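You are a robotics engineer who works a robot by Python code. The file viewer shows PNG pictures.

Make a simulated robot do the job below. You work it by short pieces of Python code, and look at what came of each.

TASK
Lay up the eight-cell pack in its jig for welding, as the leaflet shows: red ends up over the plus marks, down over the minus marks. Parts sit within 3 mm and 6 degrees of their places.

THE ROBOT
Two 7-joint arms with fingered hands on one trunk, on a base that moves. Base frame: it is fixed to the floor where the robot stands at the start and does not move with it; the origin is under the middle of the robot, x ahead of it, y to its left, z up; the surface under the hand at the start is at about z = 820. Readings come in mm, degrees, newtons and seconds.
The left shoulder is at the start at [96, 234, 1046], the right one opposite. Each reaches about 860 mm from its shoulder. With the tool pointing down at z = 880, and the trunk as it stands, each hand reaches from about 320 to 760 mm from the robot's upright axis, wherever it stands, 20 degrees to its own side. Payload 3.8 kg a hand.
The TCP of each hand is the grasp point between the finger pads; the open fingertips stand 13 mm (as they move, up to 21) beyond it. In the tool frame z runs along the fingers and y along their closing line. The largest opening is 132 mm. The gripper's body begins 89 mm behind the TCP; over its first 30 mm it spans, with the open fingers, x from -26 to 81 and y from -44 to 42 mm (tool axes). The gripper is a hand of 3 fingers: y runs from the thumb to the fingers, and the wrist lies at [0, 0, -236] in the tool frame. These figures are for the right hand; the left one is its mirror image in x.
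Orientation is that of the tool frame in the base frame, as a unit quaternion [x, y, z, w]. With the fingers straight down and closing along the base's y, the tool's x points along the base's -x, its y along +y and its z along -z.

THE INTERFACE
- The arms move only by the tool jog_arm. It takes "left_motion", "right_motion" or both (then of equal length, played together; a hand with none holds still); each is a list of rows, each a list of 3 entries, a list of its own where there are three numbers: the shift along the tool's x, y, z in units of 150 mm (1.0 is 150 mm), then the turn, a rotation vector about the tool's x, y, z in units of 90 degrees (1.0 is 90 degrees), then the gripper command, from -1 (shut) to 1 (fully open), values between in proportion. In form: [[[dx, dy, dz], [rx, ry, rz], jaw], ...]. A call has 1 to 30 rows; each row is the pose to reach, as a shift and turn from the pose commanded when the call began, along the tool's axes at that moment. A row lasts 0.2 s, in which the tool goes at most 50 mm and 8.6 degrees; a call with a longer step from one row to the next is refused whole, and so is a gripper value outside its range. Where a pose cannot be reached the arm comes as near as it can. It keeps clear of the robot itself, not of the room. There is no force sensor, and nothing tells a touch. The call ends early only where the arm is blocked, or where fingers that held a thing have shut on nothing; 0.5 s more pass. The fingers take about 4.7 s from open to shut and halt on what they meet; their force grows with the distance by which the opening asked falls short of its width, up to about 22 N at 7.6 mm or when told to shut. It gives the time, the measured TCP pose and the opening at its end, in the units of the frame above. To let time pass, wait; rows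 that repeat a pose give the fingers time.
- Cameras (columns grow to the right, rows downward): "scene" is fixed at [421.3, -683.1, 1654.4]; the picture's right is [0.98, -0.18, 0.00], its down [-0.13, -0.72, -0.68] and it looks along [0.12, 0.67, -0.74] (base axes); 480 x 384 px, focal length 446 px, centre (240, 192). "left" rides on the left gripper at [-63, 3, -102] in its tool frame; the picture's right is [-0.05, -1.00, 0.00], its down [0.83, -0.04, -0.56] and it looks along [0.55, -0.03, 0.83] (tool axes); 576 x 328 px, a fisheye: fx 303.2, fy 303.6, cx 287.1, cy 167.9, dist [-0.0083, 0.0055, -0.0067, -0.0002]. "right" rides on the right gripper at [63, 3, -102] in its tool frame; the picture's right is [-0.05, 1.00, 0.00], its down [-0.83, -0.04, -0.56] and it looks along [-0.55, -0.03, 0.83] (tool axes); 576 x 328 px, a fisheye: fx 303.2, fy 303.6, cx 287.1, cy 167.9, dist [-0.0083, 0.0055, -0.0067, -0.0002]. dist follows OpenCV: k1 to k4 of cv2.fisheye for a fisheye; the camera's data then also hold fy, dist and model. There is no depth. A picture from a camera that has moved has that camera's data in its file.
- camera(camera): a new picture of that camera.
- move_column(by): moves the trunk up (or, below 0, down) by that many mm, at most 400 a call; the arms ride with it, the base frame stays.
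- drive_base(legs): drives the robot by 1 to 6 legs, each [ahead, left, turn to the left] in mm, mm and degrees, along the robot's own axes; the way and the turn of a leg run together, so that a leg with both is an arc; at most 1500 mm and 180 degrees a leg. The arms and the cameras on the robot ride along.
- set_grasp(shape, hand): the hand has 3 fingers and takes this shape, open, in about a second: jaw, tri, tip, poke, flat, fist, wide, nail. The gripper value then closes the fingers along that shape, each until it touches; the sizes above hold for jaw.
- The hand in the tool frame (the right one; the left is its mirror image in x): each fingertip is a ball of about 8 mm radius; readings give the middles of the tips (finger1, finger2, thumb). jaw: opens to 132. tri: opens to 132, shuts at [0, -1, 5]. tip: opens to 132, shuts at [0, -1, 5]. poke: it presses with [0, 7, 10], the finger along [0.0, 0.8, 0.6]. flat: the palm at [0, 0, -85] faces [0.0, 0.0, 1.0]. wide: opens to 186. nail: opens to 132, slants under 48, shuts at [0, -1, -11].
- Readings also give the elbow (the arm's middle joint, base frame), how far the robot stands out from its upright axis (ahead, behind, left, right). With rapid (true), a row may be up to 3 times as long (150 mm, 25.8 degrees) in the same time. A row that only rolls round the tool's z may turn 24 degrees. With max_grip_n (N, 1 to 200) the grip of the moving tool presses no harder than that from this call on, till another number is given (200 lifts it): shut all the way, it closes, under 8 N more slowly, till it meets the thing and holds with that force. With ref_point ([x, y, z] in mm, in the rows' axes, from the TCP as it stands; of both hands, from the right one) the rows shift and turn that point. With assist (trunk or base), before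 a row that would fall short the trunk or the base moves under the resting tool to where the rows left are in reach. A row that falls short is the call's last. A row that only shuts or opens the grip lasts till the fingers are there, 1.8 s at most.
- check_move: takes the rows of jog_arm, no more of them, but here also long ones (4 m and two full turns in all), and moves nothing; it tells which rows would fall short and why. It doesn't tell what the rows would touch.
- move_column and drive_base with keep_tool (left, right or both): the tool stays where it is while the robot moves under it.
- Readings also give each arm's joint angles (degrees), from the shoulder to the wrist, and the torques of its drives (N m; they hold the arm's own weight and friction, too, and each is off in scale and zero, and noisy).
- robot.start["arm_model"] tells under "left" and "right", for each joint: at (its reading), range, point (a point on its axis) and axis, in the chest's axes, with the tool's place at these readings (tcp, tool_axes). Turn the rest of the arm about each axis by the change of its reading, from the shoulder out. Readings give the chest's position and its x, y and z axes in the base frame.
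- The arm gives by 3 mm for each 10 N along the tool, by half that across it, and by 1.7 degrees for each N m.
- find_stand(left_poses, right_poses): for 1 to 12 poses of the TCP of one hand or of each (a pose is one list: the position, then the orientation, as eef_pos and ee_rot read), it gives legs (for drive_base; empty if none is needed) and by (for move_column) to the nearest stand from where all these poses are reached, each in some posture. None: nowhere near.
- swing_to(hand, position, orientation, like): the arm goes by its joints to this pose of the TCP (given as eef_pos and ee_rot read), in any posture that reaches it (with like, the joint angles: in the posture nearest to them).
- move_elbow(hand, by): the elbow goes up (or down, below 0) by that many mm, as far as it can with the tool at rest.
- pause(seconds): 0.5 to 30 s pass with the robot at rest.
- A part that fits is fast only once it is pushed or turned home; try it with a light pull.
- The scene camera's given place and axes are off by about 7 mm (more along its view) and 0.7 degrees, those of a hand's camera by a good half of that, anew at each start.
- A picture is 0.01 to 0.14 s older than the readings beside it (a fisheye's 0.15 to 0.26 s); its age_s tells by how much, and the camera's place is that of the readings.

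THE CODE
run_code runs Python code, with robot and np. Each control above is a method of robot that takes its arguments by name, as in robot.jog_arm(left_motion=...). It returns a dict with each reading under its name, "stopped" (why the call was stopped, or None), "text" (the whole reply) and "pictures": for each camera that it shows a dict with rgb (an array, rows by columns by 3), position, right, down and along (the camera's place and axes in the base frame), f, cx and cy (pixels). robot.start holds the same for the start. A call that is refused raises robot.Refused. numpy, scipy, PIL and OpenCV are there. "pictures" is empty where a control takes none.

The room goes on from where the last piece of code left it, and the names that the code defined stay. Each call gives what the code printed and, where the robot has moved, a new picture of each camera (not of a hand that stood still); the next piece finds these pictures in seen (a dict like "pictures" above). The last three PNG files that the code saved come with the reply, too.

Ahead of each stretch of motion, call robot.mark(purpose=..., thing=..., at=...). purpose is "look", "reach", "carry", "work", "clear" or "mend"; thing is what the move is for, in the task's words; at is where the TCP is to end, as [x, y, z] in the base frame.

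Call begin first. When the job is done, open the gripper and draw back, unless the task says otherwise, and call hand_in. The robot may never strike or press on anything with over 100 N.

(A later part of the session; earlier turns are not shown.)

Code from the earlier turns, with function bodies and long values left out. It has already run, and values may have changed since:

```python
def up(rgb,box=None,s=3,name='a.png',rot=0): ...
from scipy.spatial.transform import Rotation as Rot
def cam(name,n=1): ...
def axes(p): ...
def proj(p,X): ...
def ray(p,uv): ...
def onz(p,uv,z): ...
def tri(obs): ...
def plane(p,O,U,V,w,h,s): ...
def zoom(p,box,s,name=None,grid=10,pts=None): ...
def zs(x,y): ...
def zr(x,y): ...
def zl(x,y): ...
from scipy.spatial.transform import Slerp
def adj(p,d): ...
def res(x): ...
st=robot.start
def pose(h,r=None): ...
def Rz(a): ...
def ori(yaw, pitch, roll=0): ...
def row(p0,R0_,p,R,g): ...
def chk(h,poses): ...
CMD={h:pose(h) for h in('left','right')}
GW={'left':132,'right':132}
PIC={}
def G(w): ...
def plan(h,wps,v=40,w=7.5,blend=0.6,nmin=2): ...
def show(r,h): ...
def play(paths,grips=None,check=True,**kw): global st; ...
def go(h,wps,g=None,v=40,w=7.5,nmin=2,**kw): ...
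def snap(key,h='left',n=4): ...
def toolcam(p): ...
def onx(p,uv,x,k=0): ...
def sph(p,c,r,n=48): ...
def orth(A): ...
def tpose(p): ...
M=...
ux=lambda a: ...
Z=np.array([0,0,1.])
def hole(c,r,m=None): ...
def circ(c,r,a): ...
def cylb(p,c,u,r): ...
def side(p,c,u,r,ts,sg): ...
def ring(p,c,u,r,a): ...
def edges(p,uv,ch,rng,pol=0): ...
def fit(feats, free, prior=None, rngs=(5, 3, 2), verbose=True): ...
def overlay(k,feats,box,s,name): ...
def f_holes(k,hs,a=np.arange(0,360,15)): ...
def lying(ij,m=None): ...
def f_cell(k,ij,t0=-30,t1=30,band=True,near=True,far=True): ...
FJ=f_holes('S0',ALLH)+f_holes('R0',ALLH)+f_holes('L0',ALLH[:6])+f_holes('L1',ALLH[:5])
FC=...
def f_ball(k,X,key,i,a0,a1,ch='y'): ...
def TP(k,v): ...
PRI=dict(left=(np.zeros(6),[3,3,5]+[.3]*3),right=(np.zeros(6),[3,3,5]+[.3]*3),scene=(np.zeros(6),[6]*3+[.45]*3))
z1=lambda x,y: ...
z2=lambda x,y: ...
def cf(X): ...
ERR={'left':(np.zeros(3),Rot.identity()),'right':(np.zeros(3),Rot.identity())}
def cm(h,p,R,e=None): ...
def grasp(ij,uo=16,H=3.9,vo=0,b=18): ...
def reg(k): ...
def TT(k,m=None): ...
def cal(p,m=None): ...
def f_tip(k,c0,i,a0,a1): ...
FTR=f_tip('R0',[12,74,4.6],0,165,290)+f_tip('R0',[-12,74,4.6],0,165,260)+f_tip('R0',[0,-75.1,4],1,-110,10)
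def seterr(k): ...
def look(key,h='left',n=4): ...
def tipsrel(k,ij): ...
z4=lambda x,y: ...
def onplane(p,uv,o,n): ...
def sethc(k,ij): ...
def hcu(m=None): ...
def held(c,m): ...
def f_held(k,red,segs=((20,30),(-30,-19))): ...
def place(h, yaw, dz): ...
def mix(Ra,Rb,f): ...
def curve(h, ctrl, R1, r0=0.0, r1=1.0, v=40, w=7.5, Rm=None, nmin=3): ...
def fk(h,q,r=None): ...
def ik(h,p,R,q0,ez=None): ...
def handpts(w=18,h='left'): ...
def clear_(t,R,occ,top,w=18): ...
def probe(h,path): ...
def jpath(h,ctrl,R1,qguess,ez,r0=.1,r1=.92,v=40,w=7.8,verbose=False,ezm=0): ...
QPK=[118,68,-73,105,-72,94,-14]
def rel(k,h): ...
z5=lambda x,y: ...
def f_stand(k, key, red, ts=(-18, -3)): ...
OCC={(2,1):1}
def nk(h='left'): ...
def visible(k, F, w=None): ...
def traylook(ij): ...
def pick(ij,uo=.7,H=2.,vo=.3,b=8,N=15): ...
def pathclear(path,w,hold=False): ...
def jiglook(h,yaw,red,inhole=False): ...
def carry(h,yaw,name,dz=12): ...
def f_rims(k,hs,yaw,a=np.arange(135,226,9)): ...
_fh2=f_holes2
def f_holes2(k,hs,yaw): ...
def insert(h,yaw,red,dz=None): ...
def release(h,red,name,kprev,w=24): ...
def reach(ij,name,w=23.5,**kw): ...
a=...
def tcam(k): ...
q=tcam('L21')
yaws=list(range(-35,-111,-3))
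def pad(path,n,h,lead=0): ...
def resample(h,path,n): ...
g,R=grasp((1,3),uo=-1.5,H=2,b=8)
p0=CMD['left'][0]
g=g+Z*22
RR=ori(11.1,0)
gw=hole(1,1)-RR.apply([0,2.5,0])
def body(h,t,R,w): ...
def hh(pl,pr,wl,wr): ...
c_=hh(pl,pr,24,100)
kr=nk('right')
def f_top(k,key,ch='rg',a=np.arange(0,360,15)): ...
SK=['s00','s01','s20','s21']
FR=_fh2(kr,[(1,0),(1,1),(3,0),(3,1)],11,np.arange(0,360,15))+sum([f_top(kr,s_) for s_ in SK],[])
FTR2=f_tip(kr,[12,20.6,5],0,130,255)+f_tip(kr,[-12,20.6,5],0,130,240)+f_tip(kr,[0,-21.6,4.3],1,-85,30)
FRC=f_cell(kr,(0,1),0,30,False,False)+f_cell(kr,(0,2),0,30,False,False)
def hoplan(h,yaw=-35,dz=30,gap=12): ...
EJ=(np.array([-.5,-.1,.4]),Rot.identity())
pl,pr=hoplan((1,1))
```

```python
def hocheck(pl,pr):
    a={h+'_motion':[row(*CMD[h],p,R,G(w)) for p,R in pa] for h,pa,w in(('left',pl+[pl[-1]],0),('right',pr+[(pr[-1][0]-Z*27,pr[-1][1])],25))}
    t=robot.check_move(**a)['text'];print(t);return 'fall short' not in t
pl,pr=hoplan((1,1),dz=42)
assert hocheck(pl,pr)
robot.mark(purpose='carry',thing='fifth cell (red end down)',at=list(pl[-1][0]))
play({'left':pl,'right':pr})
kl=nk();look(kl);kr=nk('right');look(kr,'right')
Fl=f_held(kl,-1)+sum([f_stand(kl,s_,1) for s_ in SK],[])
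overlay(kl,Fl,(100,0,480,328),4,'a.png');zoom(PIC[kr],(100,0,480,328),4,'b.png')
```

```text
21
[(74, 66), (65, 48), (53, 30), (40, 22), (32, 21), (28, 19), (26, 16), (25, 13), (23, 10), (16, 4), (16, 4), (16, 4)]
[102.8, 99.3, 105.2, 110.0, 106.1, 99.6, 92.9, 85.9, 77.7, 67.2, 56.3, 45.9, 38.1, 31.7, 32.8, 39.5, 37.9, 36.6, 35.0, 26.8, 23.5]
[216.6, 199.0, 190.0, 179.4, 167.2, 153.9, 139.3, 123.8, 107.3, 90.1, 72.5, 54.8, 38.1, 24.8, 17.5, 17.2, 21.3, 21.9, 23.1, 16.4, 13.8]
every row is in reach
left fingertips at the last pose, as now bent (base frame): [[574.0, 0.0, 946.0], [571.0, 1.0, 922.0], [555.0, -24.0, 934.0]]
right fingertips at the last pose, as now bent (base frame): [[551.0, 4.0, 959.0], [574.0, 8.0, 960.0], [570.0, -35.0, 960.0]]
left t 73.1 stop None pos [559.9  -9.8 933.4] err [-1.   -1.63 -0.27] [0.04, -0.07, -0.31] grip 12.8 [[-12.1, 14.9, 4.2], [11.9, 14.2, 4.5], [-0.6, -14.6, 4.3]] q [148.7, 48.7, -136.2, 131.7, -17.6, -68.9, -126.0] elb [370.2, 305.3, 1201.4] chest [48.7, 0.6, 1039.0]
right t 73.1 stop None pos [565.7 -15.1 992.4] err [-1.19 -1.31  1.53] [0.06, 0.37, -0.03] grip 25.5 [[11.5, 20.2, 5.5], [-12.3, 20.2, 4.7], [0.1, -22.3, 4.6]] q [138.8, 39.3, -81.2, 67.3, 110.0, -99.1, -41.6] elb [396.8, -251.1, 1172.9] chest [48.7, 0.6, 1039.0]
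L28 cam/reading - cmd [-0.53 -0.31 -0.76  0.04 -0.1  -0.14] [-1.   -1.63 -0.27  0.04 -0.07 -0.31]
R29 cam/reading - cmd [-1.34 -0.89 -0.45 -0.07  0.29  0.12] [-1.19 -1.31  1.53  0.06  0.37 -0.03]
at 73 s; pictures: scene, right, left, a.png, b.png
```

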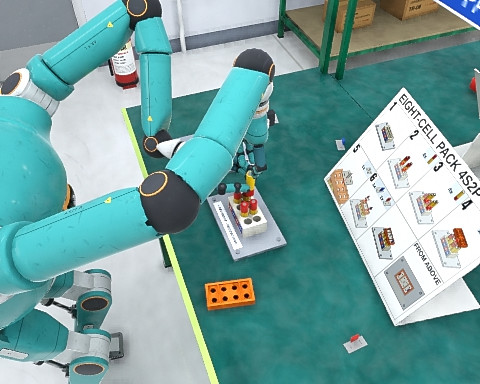

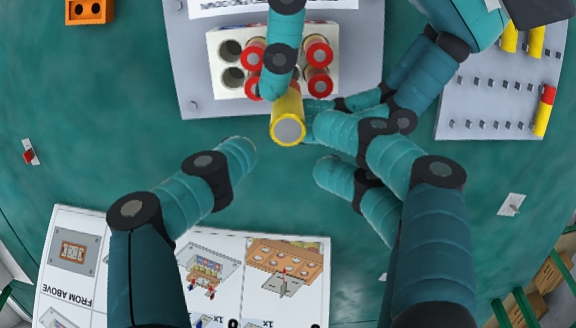

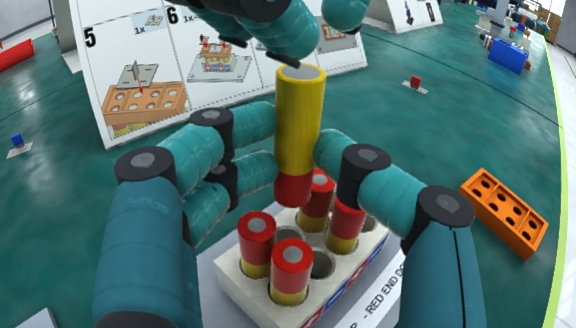

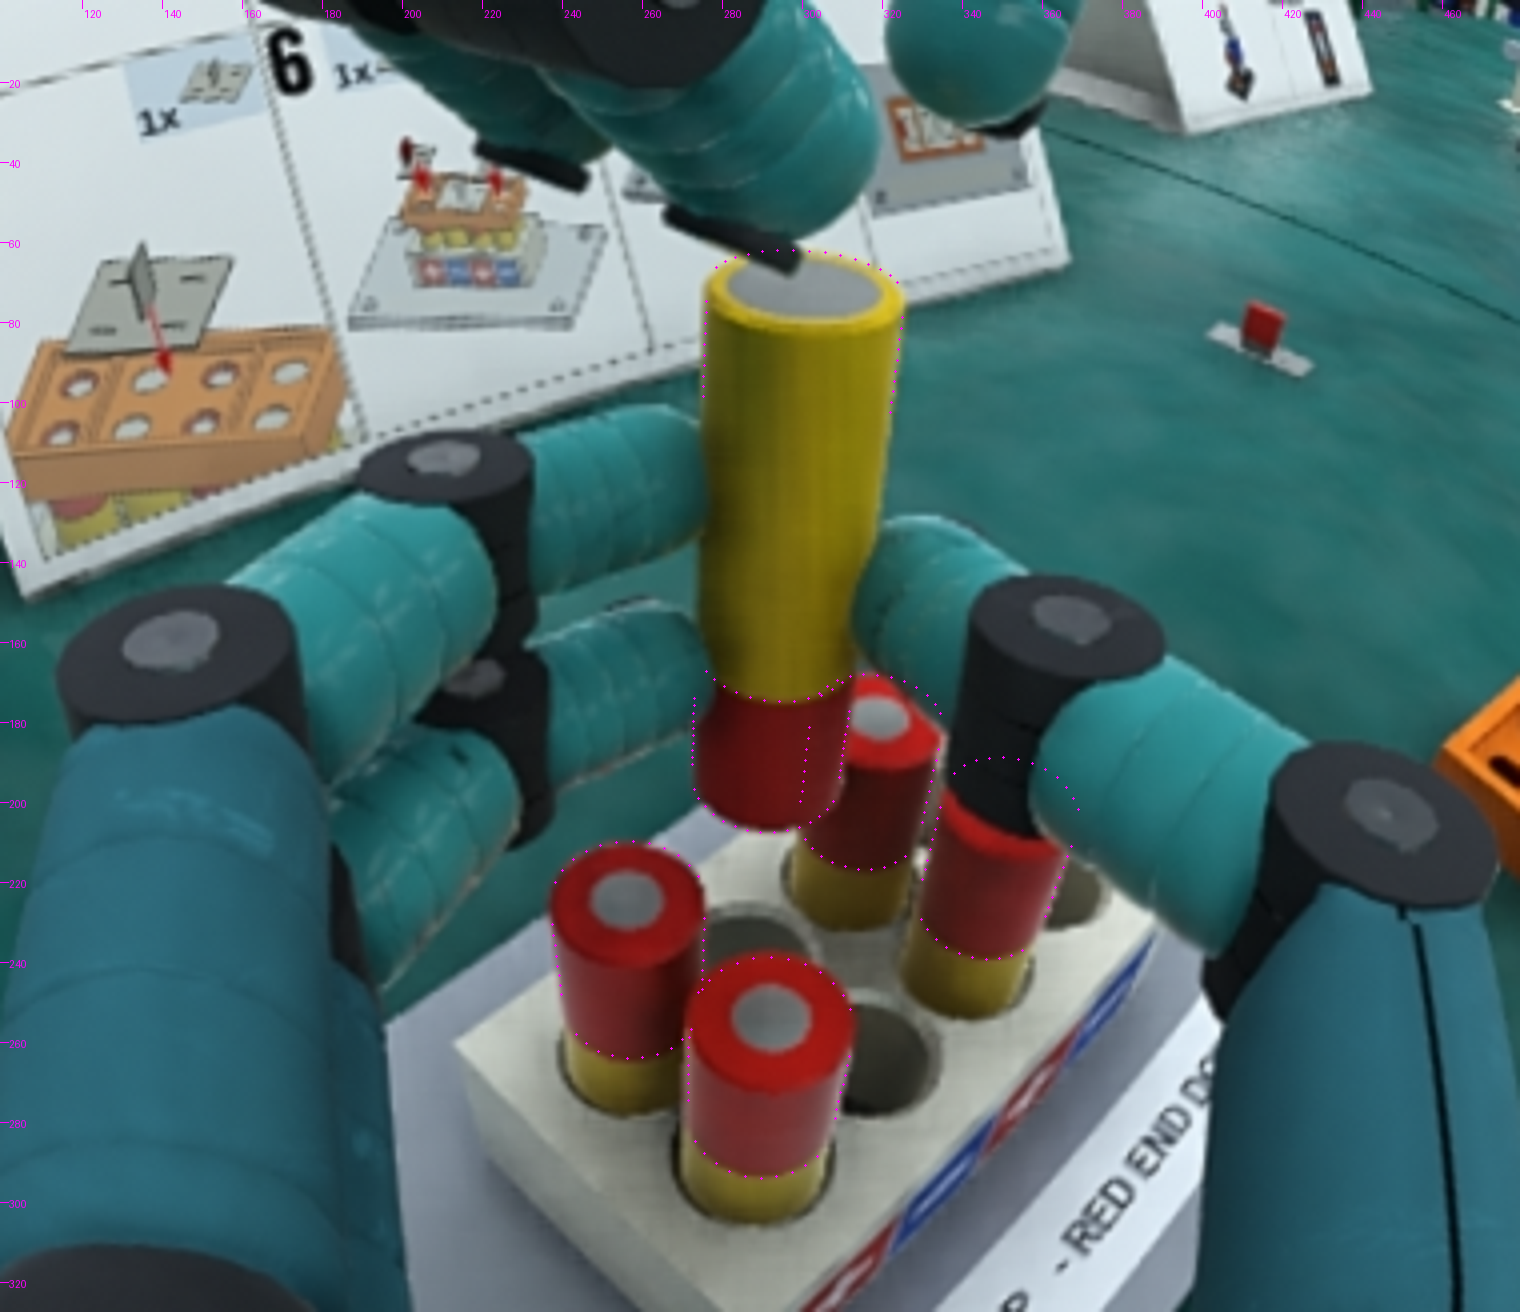

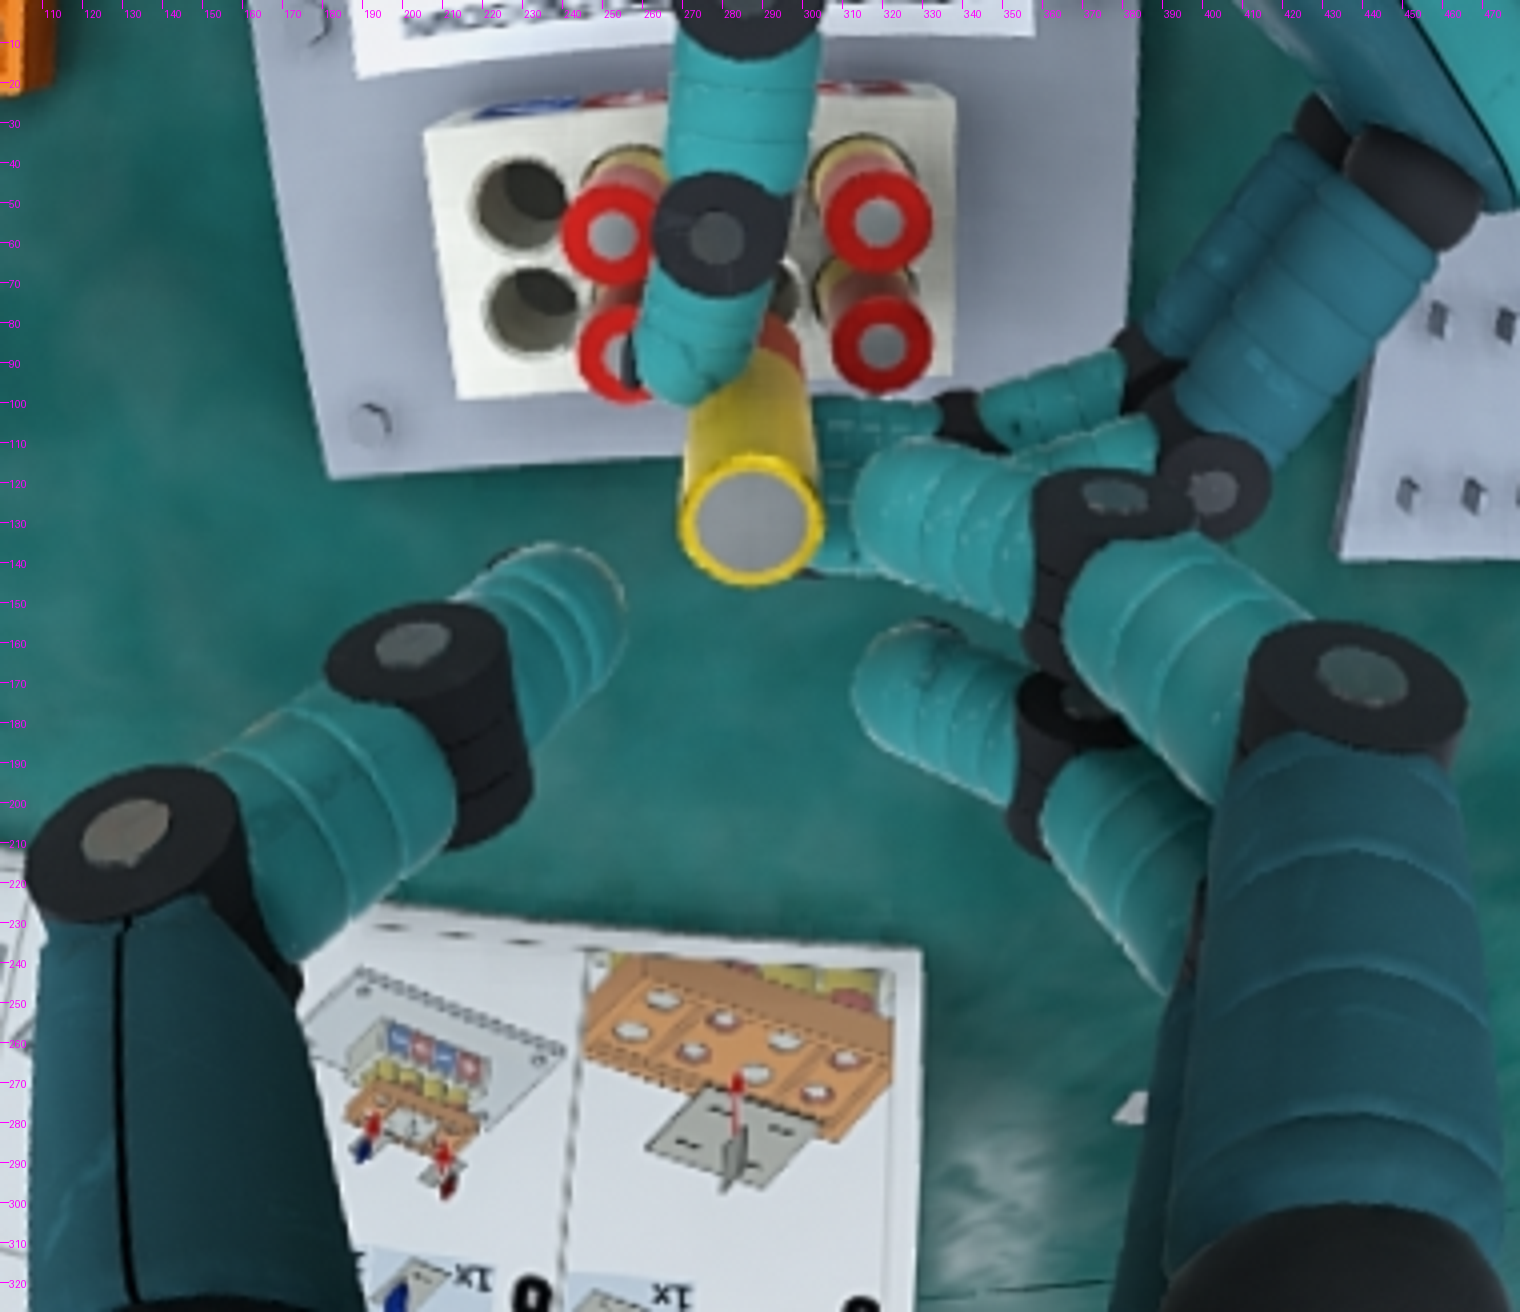

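```python
_hp=handpts
def handpts(w=18,h='left'):
    d=(w-27.5)/2;N=[]
    for x0,y0,z0,dy,dz in((-12,22.2+d,5,-.69,.72),(12,22.2+d,5,-.69,.72),(0,-23-d,4.3,.5,.87)):
        ny,nz=-np.sign(dy)*dz,abs(dy)
        N+=[(x0+x,y0+8.7*ny+s*dy,z0+8.7*nz+s*dz,1.) for x in(-4,0,4) for s in(-4,0,3.5)]
    return np.r_[_hp(w),N]
def heldby(k,m):
    t,R=TT(k,m);o,u=hcu(m);return t+R.apply(o),R.apply(u)
def disc(c,u,r,a):
    x=np.cross(u,[0,-1.,0]);x/=np.linalg.norm(x);y=np.cross(u,x);a=np.radians(np.asarray(a,float))[:,None];return c+r*(np.cos(a)*x+np.sin(a)*y)
M['neg']=np.array([7.]);PRI['neg']=([7.],[.3])
def holook(kl,kr,arc=np.arange(0,360,12)):
    Fl=f_held(kl,-1)+visible(kl,sum([f_stand(kl,s_,1) for s_ in('s00','s01')],[]))
    def top(m):o,u=heldby(kl,m);return o+u*m['cd'][1]/2,u
    Fr=[(kr,lambda c,m:disc(*top(m),m['neg'][0],arc),'sat'),(kr,lambda c,m:disc(*top(m),m['cd'][0],np.arange(-60,81,12)),'sat')]+f_top(kr,'s00')+f_top(kr,'s01')+_fh2(kr,[h for h in[(3,0),(3,1)] if h not in OCC],11,np.arange(0,360,15))
    Fr=visible(kr,Fr)
    fit(Fl+Fr,['d'+kl,'d'+kr,'hc','neg'],PRI,(3.5,2,2));seterr(kl);seterr(kr)
    T_,u=top(M);t,R=TT(kr);print('top in right tool',R.inv().apply(T_-t),'axis',np.degrees(u[:2]))
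    overlay(kr,Fr,(180,10,400,200),5,'b.png');return T_,u
T_,u=holook(kl,kr)
for yaw in(-35,-10,11,25,35,45,60):
    R=ori(yaw,0);print(yaw,[hh([TT(kl)],[(T_-Z*d-R.apply([0,2.5,5]),R)],13,w) for d in(4,5,6) for w in(8.5,25)])
```

```text
n 279 med 0.21
  dL28 [-0.65 -0.83 -0.32  0.1  -0.14 -0.19] +- [0.23 0.17 0.35 0.13 0.13 0.14]
  dR29 [ 0.04 -0.63  0.92 -0.08  0.1   0.13] +- [0.25 0.24 0.4  0.12 0.12 0.13]
  hc [-1.93 -0.01  6.08  0.33 -8.51] +- [0.2  0.08 0.28 0.17 0.37]
  neg [6.94] +- [0.1]
top in right tool [ 1.41  2.46 25.48] axis [-0.53  0.57]
-35 [[1.6], [-1.5], [0.9], [-2.5], [0.2], [-3.4]]
-10 [[0.1], [-0.1], [-0.9], [-1.0], [-1.8], [-1.8]]
11 [[-0.5], [-1.6], [-1.5], [-2.6], [-2.5], [-3.6]]
25 [[-1.0], [-2.0], [-2.0], [-2.9], [-2.9], [-3.9]]
35 [[-0.9], [-0.2], [-1.8], [-1.0], [-2.8], [-1.7]]
45 [[0.6], [3.2], [-0.2], [2.7], [-0.9], [2.0]]
60 [[4.0], [7.5], [3.2], [6.8], [2.4], [6.2]]
at 73 s; pictures: b.png
```

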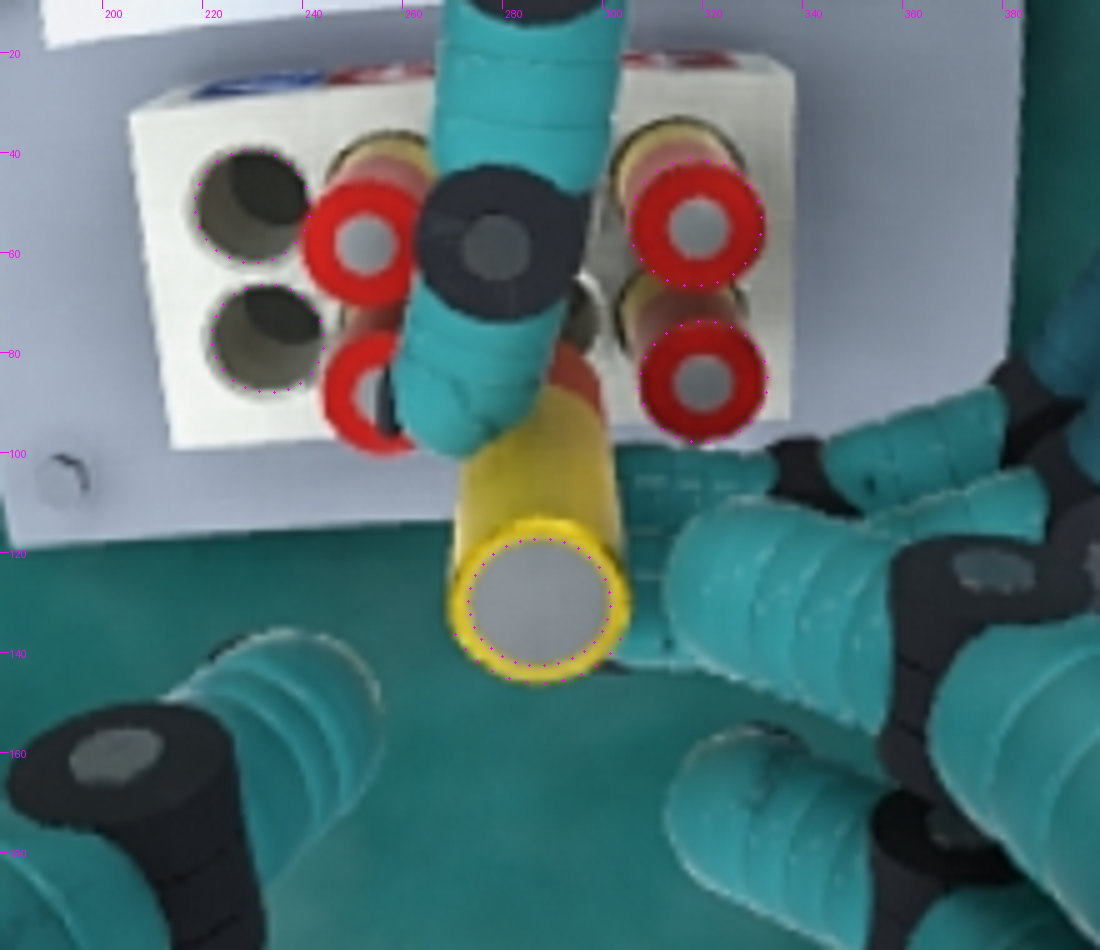

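```python
RR=ori(57,0)
g=T_-Z*5.5-RR.apply([0,2.5,5]);robot.mark(purpose='reach',thing='fifth cell (red end down)',at=list(g))
g,R=cm('right',g,RR)
play({'right':curve('right',[g+Z*10,g],R,0,.7,v=6,w=8.2)})
def holook(kl,kr,arc=np.arange(0,360,12)):
    Fl=f_held(kl,-1,((-8,8),(-30,-19)))[:-1]+visible(kl,sum([f_stand(kl,s_,1) for s_ in('s00','s01')],[]))
    Fl=[f for i,f in enumerate(Fl) if i not in(0,2)]
    def top(m):o,u=heldby(kl,m);return o+u*m['cd'][1]/2,u
    Fr=[(kr,lambda c,m:disc(*top(m),m['neg'][0],arc),'sat')]+visible(kr,sum([f_top(kr,s_) for s_ in SK],[])+_fh2(kr,[h for h in[(3,0),(3,1)] if h not in OCC],11,np.arange(0,360,15)))
    fit(Fl+Fr,['d'+kl,'d'+kr,'hc'],PRI,(3.5,2,2));seterr(kl);seterr(kr)
    T_,u=top(M);t,R=TT(kr);print('top in right tool',R.inv().apply(T_-t),'axis',np.degrees(u[:2]))
    overlay(kr,Fr,(180,10,420,230),4,'b.png');overlay(kl,Fl,(160,0,420,300),4,'a.png');return T_,u
def both():
    kl=nk();look(kl);kr=nk('right');look(kr,'right');return kl,kr
PRI['hc']=(M['hc'].copy(),[.2]*5)
kl,kr=both();T_,u=holook(kl,kr)
```

```text
right t 75.2 stop None pos [566.5 -12.9 965.6] err [-0.65  0.14  0.71] [0.07, 0.05, 0.1] grip 25.5 [[11.5, 20.2, 5.5], [-12.3, 20.2, 4.7], [0.1, -22.3, 4.6]] q [134.1, 39.3, -77.2, 70.3, 105.4, -98.7, -85.2] elb [399.4, -257.1, 1145.1] chest [48.7, 0.6, 1039.1]
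L30 cam/reading - cmd [-0.48 -0.26 -0.67  0.02 -0.07 -0.16] [-1.   -1.53 -0.27 -0.02 -0.05 -0.07]
R31 cam/reading - cmd [-1.46 -0.48  1.25  0.13  0.01  0.08] [-0.65  0.14  0.71  0.07  0.05  0.1 ]
n 242 med 0.38
  dL30 [-0.66 -0.6   0.05 -0.05 -0.02 -0.07] +- [0.2  0.15 0.3  0.14 0.14 0.14]
  dR31 [ 0.69  0.1   1.11  0.07 -0.27  0.19] +- [0.2  0.21 0.4  0.13 0.12 0.14]
  hc [-1.98  0.03  6.06  0.38 -8.53] +- [0.15 0.11 0.16 0.18 0.19]
top in right tool [ 0.58  2.79 -0.74] axis [-0.4   0.77]
at 75 s; pictures: scene, right, b.png, a.png
```

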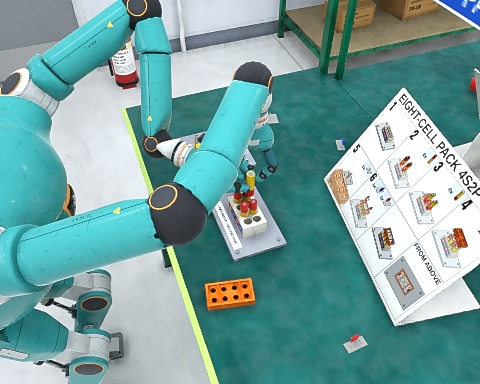

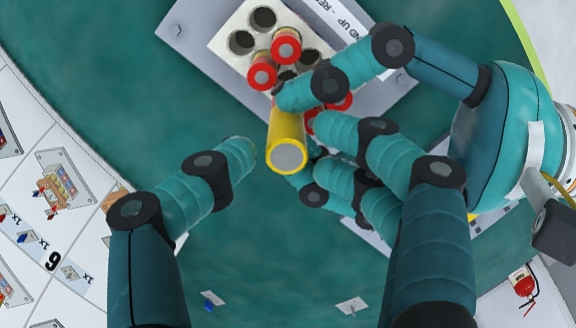

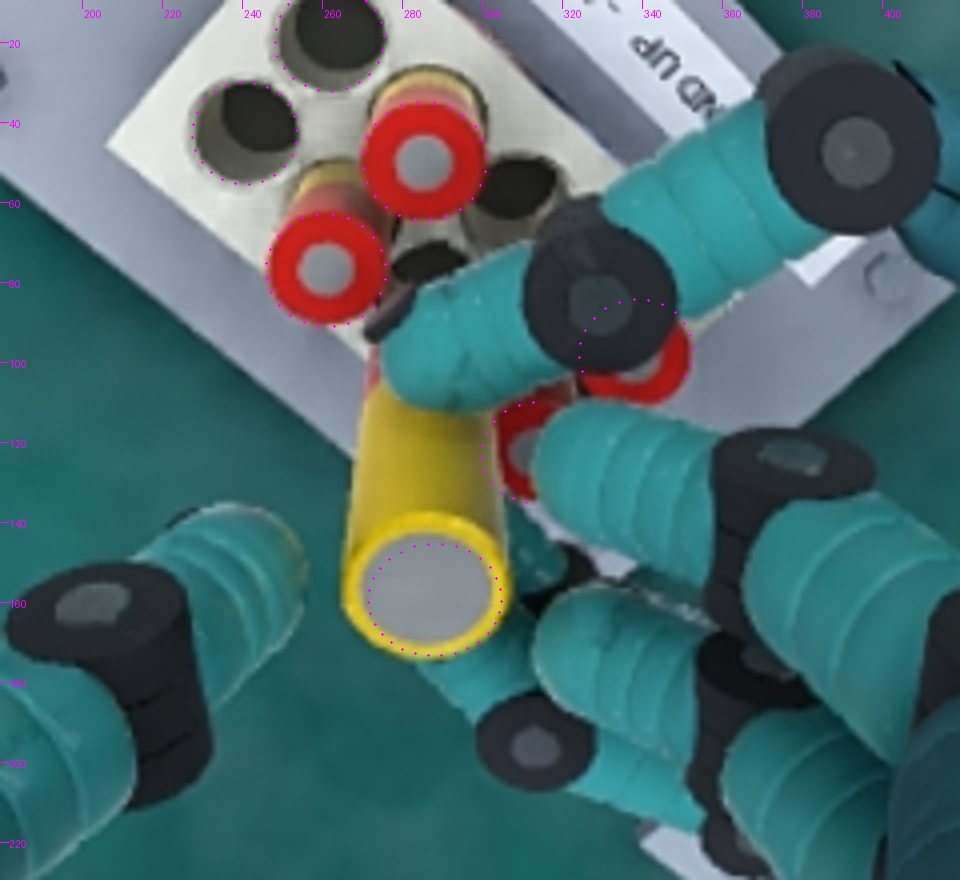

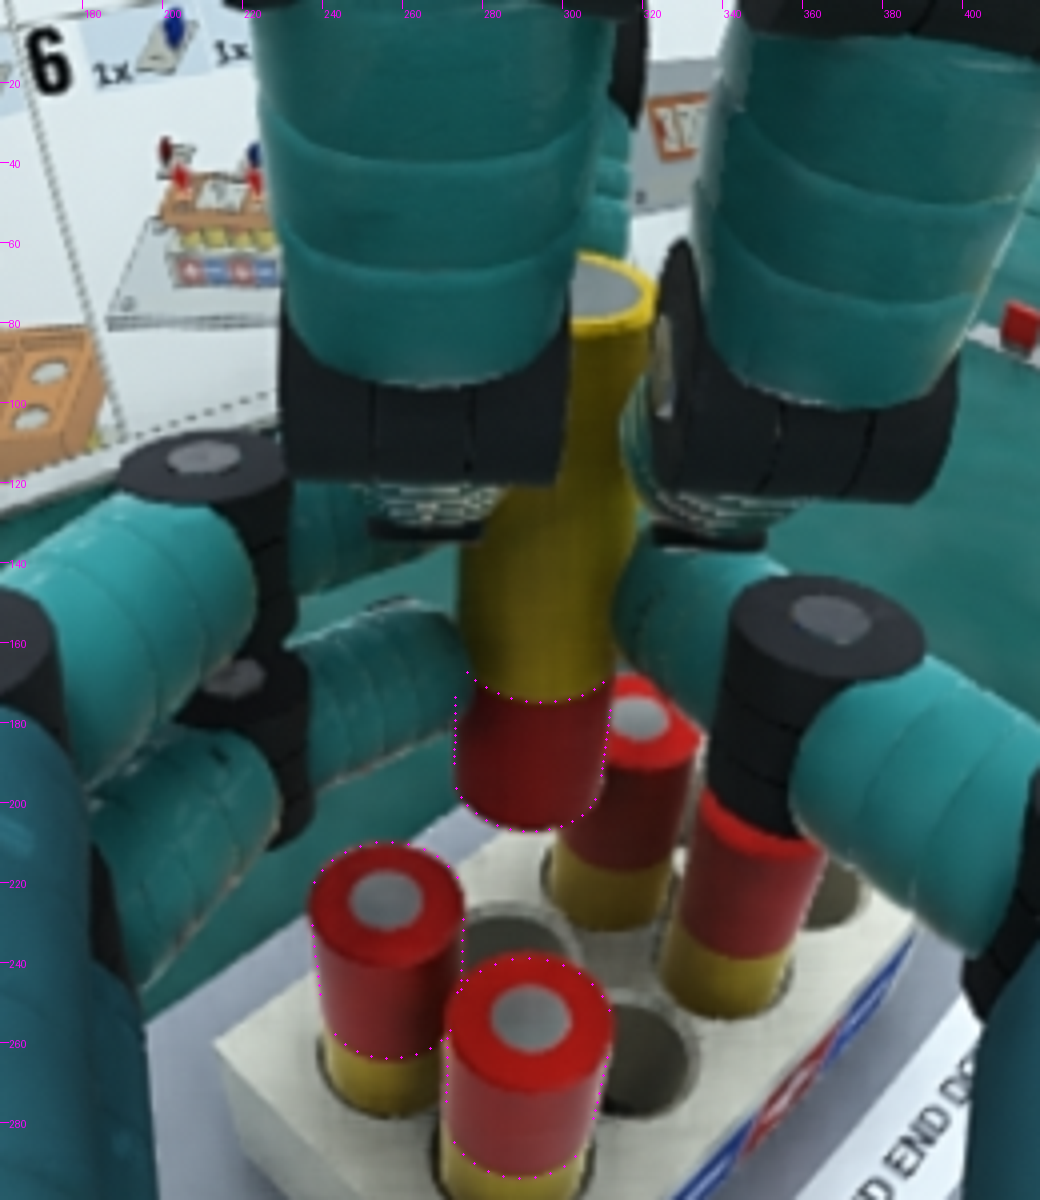

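```python
def f_disc(kr,fn,arc=np.arange(0,360,12)):
    f=lambda c,m:disc(*fn(m),m['neg'][0],arc)
    c=cal(PIC[kr]);uv=proj(c,f(c,M));t=np.gradient(uv,axis=0);n=np.stack([t[:,1],-t[:,0]],1)
    return [(kr,f,'sat',int(np.sign(((uv-uv.mean(0))*n).sum())))]
def hofeats(kl,kr):
    Fl=f_held(kl,-1,((-30,-19),))[:-1]+visible(kl,sum([f_stand(kl,s_,1) for s_ in('s00','s01')],[]))
    def top(m):o,u=heldby(kl,m);return o+u*m['cd'][1]/2,u
    Fr=f_disc(kr,top)+visible(kr,sum([f_top(kr,s_) for s_ in('s20','s21')],[])+_fh2(kr,[h for h in[(3,0),(3,1)] if h not in OCC],11,np.arange(0,360,15)))
    return Fl,Fr,top
def holook(kl,kr):
    Fl,Fr,top=hofeats(kl,kr)
    fit(Fl+Fr,['d'+kl,'d'+kr,'hc'],PRI,(6,3,2));seterr(kl);seterr(kr)
    T_,u=top(M);t,R=TT(kr);print('top in right tool',R.inv().apply(T_-t),'axis',np.degrees(u[:2]))
    overlay(kr,Fr,(180,10,420,230),4,'b.png');overlay(kl,Fl,(160,0,420,300),4,'a.png');return T_,u
T_,u=holook(kl,kr)
```

```text
n 236 med 0.29
  dL30 [-0.31 -1.07 -0.62  0.11 -0.05 -0.11] +- [0.19 0.15 0.29 0.13 0.13 0.14]
  dR31 [ 0.7   0.33  1.49 -0.07 -0.26  0.2 ] +- [0.2  0.2  0.4  0.12 0.12 0.14]
  hc [-1.87 -0.08  6.2   0.25 -8.45] +- [0.15 0.11 0.16 0.18 0.18]
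top in right tool [1.27 1.93 0.44] axis [-0.44  0.46]
at 75 s; pictures: b.png, a.png
```

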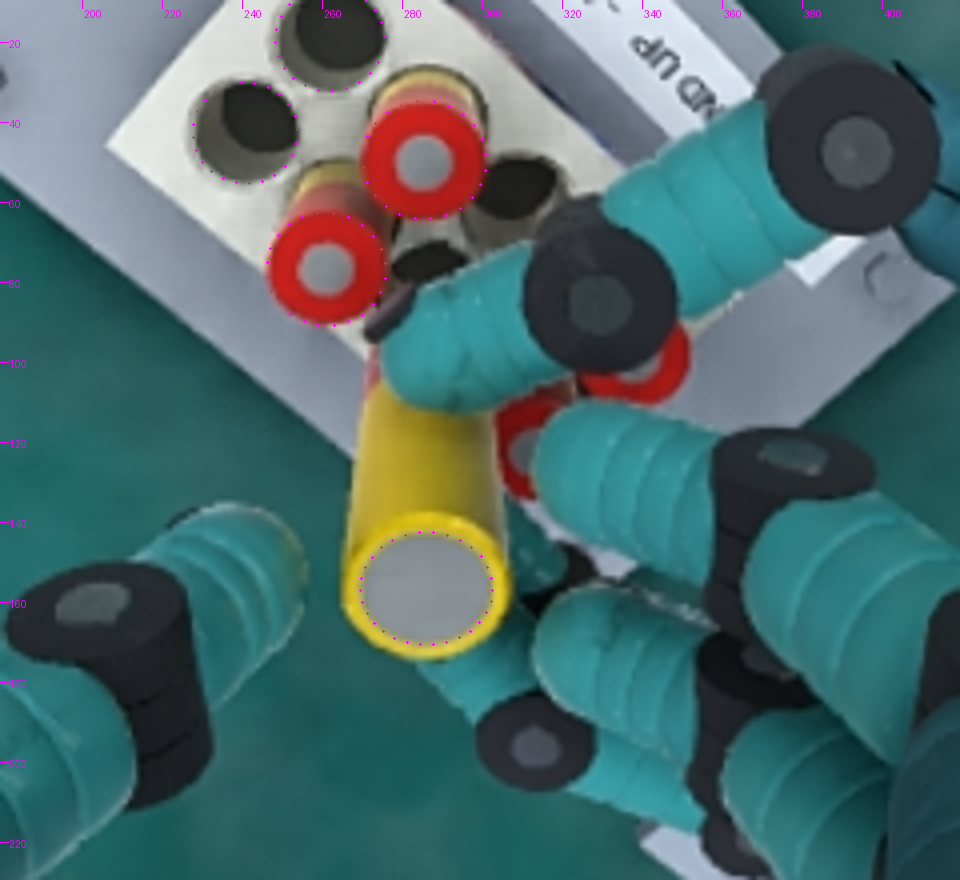

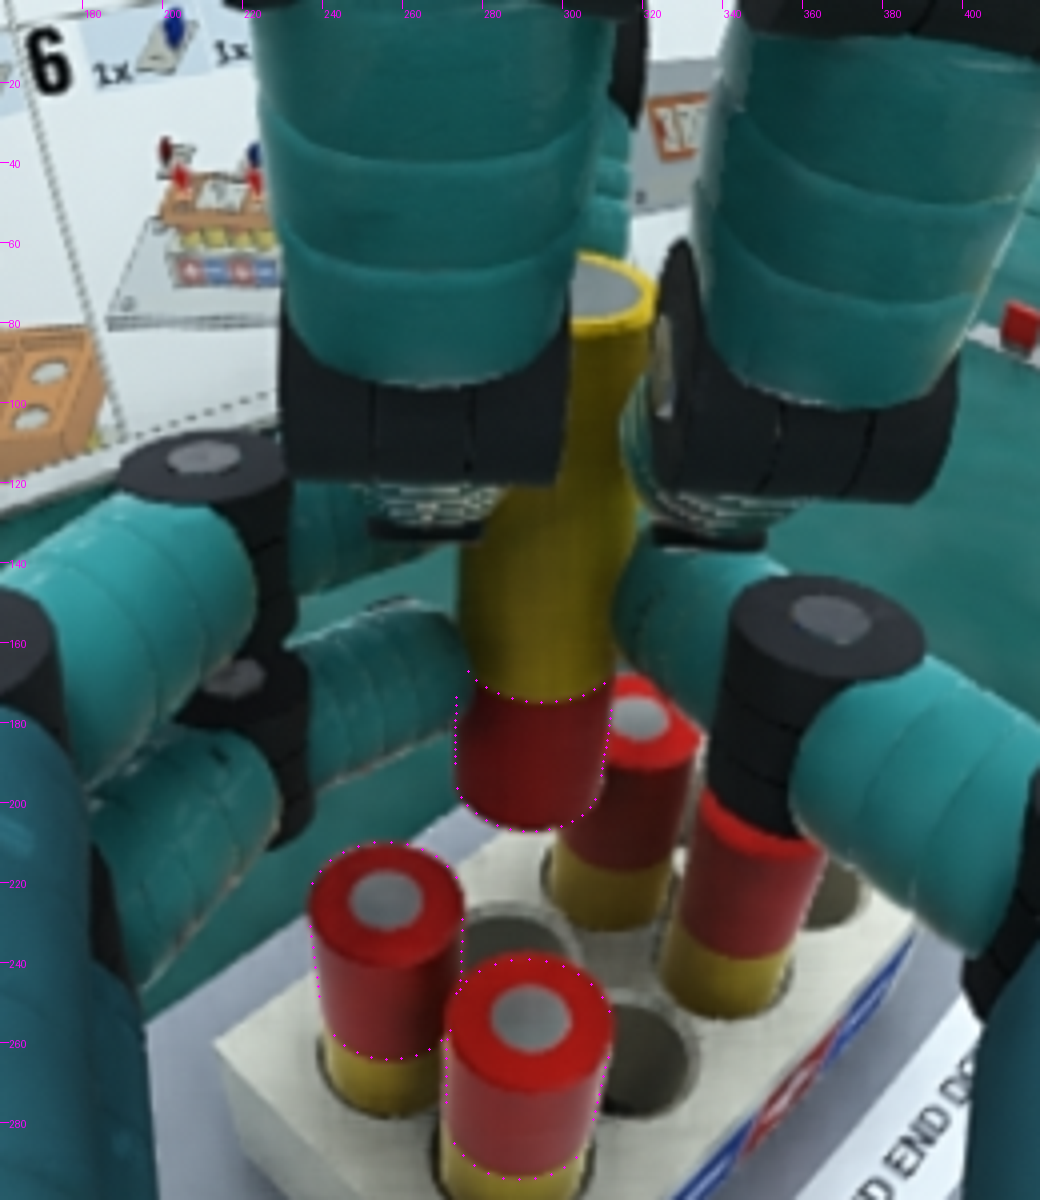

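```python
def take(T_,d=5.7,v=8):
    g,R=cm('right',T_-Z*d-RR.apply([0,2.5,5]),RR);path=plan('right',[(g,R)],v=v,nmin=1)
    if np.linalg.norm(g-CMD['right'][0])<4:path=path[-1:]
    path.append(path[-1]);play({'right':path},{'right':[GW['right']]*(len(path)-1)+[0]},max_grip_n=13)
take(T_)
PRI['hc']=(M['hc'].copy(),[.3,.3,.3,.5,.5]);kl,kr=both();T_,u=holook(kl,kr)
```

```text
right t 76.9 stop None pos [565.7 -14.9 964.5] err [-1.23 -0.49  0.76] [0.23, 0.16, 0.33] grip 8.7 [[11.4, 11.5, 5.3], [-11.6, 13.0, 5.1], [-0.4, -12.8, 4.1]] q [133.9, 39.4, -77.1, 70.1, 105.6, -98.9, -85.5] elb [402.4, -257.9, 1147.3] chest [48.7, 0.6, 1039.1]
L32 cam/reading - cmd [-0.75 -0.01 -0.7  -0.   -0.1  -0.17] [-1.3  -1.33 -0.17 -0.03 -0.05 -0.23]
R33 cam/reading - cmd [-1.31 -0.6  -0.26  0.26  0.07  0.16] [-1.23 -0.49  0.76  0.23  0.16  0.33]
n 235 med 0.29
  dL32 [-0.9  -0.71 -0.11  0.01 -0.11 -0.15] +- [0.2  0.16 0.31 0.14 0.14 0.14]
  dR33 [ 0.82 -0.23  0.82  0.1  -0.13  0.25] +- [0.21 0.2  0.41 0.13 0.12 0.14]
  hc [-1.88 -0.18  6.2   0.06 -8.85] +- [0.2  0.14 0.21 0.31 0.37]
top in right tool [-0.21  3.89 -1.88] axis [-0.94  0.64]
at 77 s; pictures: scene, right, b.png, a.png
```

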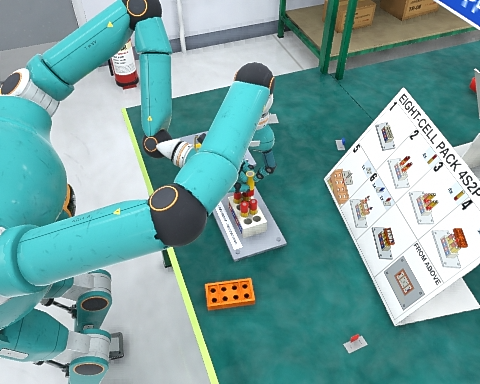

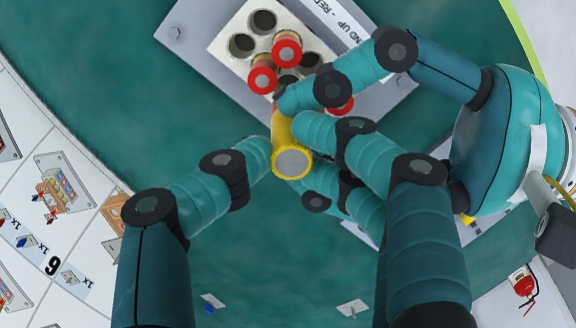

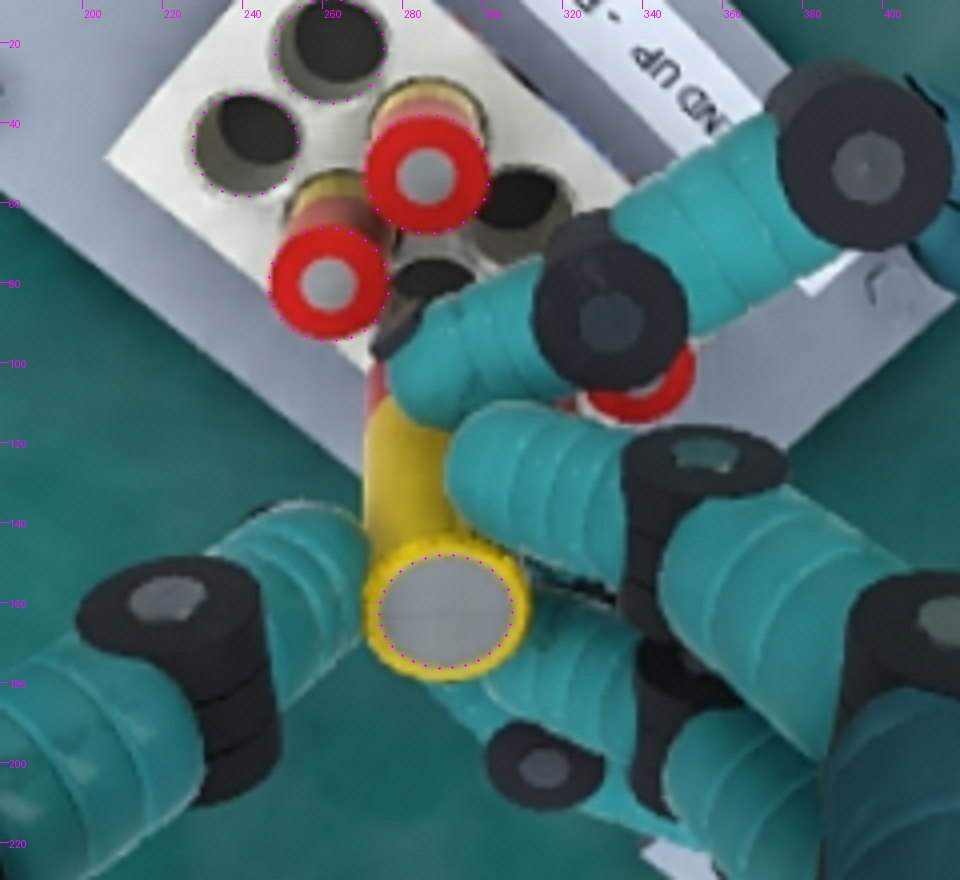

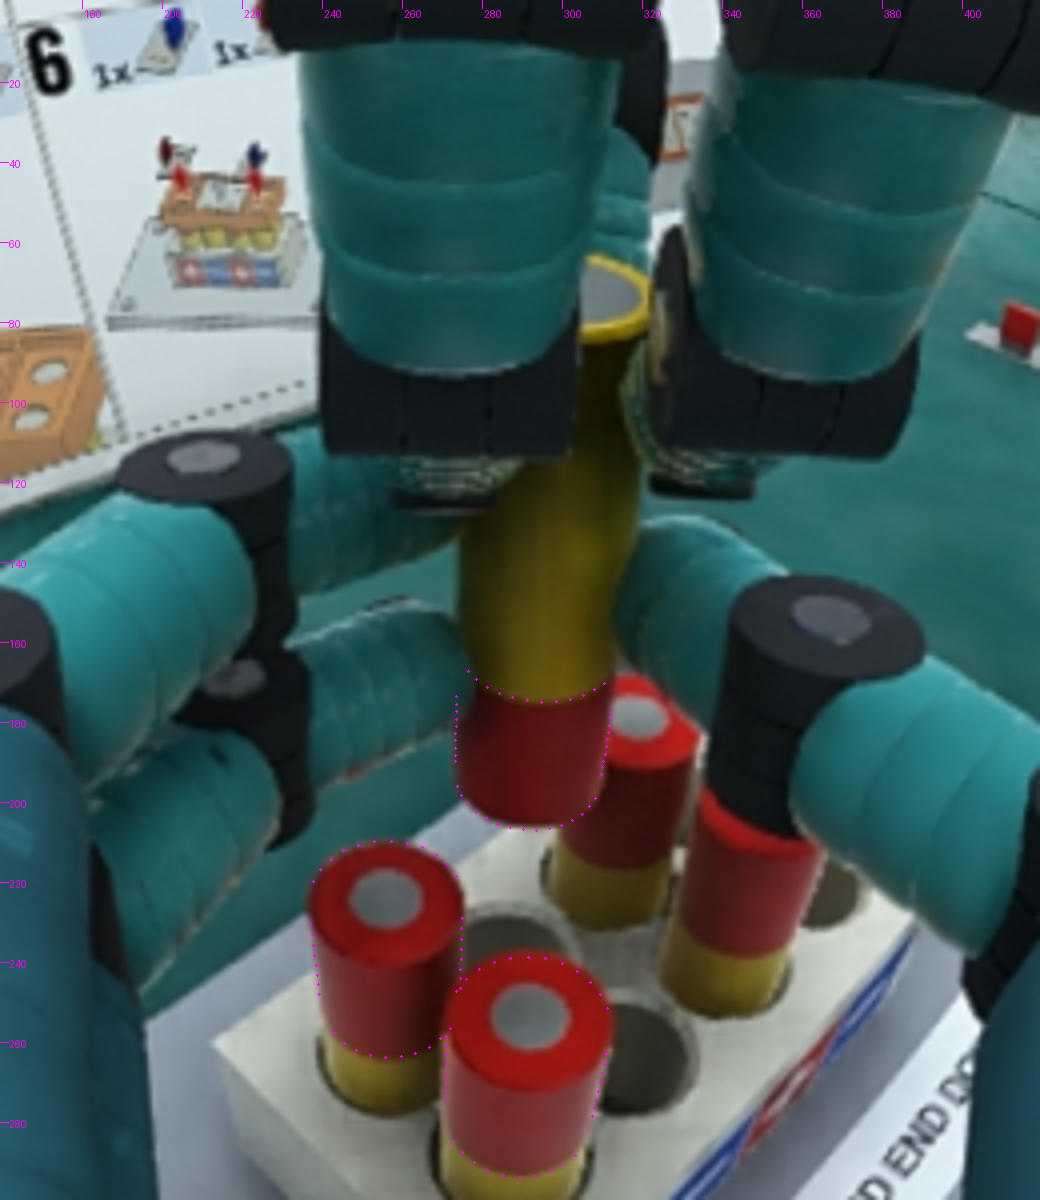

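```python
def rcu(m=None):
    m=m or M;a=np.r_[np.tan(np.radians(m['rc'][3:])),1.];return m['rc'][:3],a/np.linalg.norm(a)   # top point, axis toward the foot
def rtop(kr,m):
    t,R=TT(kr,m);o,a=rcu(m);return t+R.apply(o),-R.apply(a)
def f_rc(k,kr,ts,foot=True):
    F=[(k,(lambda c,m,sg=sg:side(c,*rtop(kr,m),m['cd'][0],np.linspace(*ts,14),sg)),'rb') for sg in(1,-1)]
    def rg(c,m,d):o,u=rtop(kr,m);return ring(c,o-u*d,u,m['cd'][0],np.linspace(-65,65,14))
    F.append((k,lambda c,m:rg(c,m,m['cd'][1]-m['cd'][2]),'y'))
    if foot:F.append((k,lambda c,m:rg(c,m,m['cd'][1]),'rb'))
    return F
def leftopen(name,T_,u,kr):
    t,R=TT(kr);a=R.inv().apply(-u);M['rc']=np.r_[R.inv().apply(T_-t),np.degrees(np.arctan(a[:2]/a[2]))];PRI['rc']=(M['rc'].copy(),[.7,.7,.7,2,2]);print(M['rc'])
    robot.mark(purpose='clear',thing=name,at=list(CMD['left'][0]));play({'left':[CMD['left']]},{'left':30})
    kl,kr=both()
    Fl=f_rc(kl,kr,(-62,-25))+visible(kl,sum([f_stand(kl,s_,1) for s_ in('s00','s01')],[]))
    Fr=f_disc(kr,lambda m:rtop(kr,m))+visible(kr,sum([f_top(kr,s_) for s_ in('s20','s21')],[])+_fh2(kr,[h for h in[(3,0),(3,1)] if h not in OCC],11,np.arange(0,360,15)))
    fit(Fl+Fr,['d'+kl,'d'+kr,'rc'],PRI,(6,3,2));seterr(kr)
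    overlay(kr,Fr,(180,10,420,230),4,'b.png');overlay(kl,Fl,(160,0,420,300),4,'c.png');return kl,kr
kl,kr=leftopen('fifth cell (red end down)',T_,u,kr)
def away(ij,**kw):
    a=dict(uo=-1.3,H=2.,b=8);a.update(kw);g,R=grasp(ij,**a);g=g+Z*22
    p0,Ra=CMD['left'];b=-Ra.apply([0,0,1.]);b[2]=0;b/=np.linalg.norm(b)
    pl=jpath('left',[p0+b*75-Z*8,p0+b*90+Z*5,g+Z*100,g],R,QPK,1170,r0=.15,r1=.95)
    fine=resample('left',pl,4*len(pl));c_=hh(fine,[TT(kr)]*len(fine),30,9);T_,u=rtop(kr,M);C=T_-u*np.linspace(0,64,17)[:,None]
    cc=[round(float((np.linalg.norm(body('left',*a,30)[0][:,None]-C[None],axis=2)-body('left',*a,30)[1][:,None]-9).min()),1) for a in fine]
    print(len(pl),min(c_),c_[:24],min(cc),min(a for a,b in pathclear(fine,30)),probe('left',pl));return pl,min(c_),min(cc),g-Z*22
pl,c1,c2,g=away((0,1))
```

```text
[-0.21  3.89 -1.88  0.11 -1.34]
left t 78.0 stop None pos [560.   -9.7 933.6] err [-0.9  -1.53 -0.07] [0.05, -0.08, -0.16] grip 28.2 [[-12.3, 22.8, 3.9], [12.0, 23.4, 7.1], [0.5, -24.3, 5.2]] q [148.7, 48.7, -136.2, 131.7, -17.6, -68.8, -126.0] elb [370.2, 305.3, 1201.4] chest [48.7, 0.6, 1039.1]
L34 cam/reading - cmd [-0.34 -0.16 -0.53  0.01 -0.09 -0.14] [-0.9  -1.53 -0.07  0.05 -0.08 -0.16]
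R35 cam/reading - cmd [-1.56 -0.27 -0.36  0.26  0.09  0.18] [-1.53 -0.29  0.56  0.17  0.26  0.33]
n 246 med 0.3
  dL34 [-0.5  -0.76 -0.02  0.06 -0.08 -0.12] +- [0.24 0.19 0.35 0.14 0.14 0.15]
  dR35 [ 0.5   0.18  0.59  0.09 -0.13  0.27] +- [0.22 0.2  0.39 0.13 0.13 0.14]
  rc [-0.34  4.15 -1.66  0.75 -2.34] +- [0.25 0.11 0.38 0.33 0.47]
19 3.0 [5.1, 4.4, 3.1, 3.0, 5.7, 10.2, 15.0, 20.1, 22.3, 24.4, 26.6, 28.7, 31.2, 33.6, 34.7, 35.7, 36.8, 38.2, 39.7, 41.4, 43.6, 46.0, 48.6, 51.3] 6.2 14 ['left hand would fall short: row 9, 10, 11, 12, 13, 14, 15, 16, 17, 18, 19, 20 (row 9: joint 3 at its end (1 is at the shoulder); short by 11.0 mm and ', 'left hand would fall short: row 9, 10, 11, 12, 13, 14, 15, 16, 17, 18, 19, 20 (row 9: joint 3 at its end (1 is at the shoulder); short by 11.0 mm and ']
at 78 s; pictures: scene, left, b.png, c.png
```

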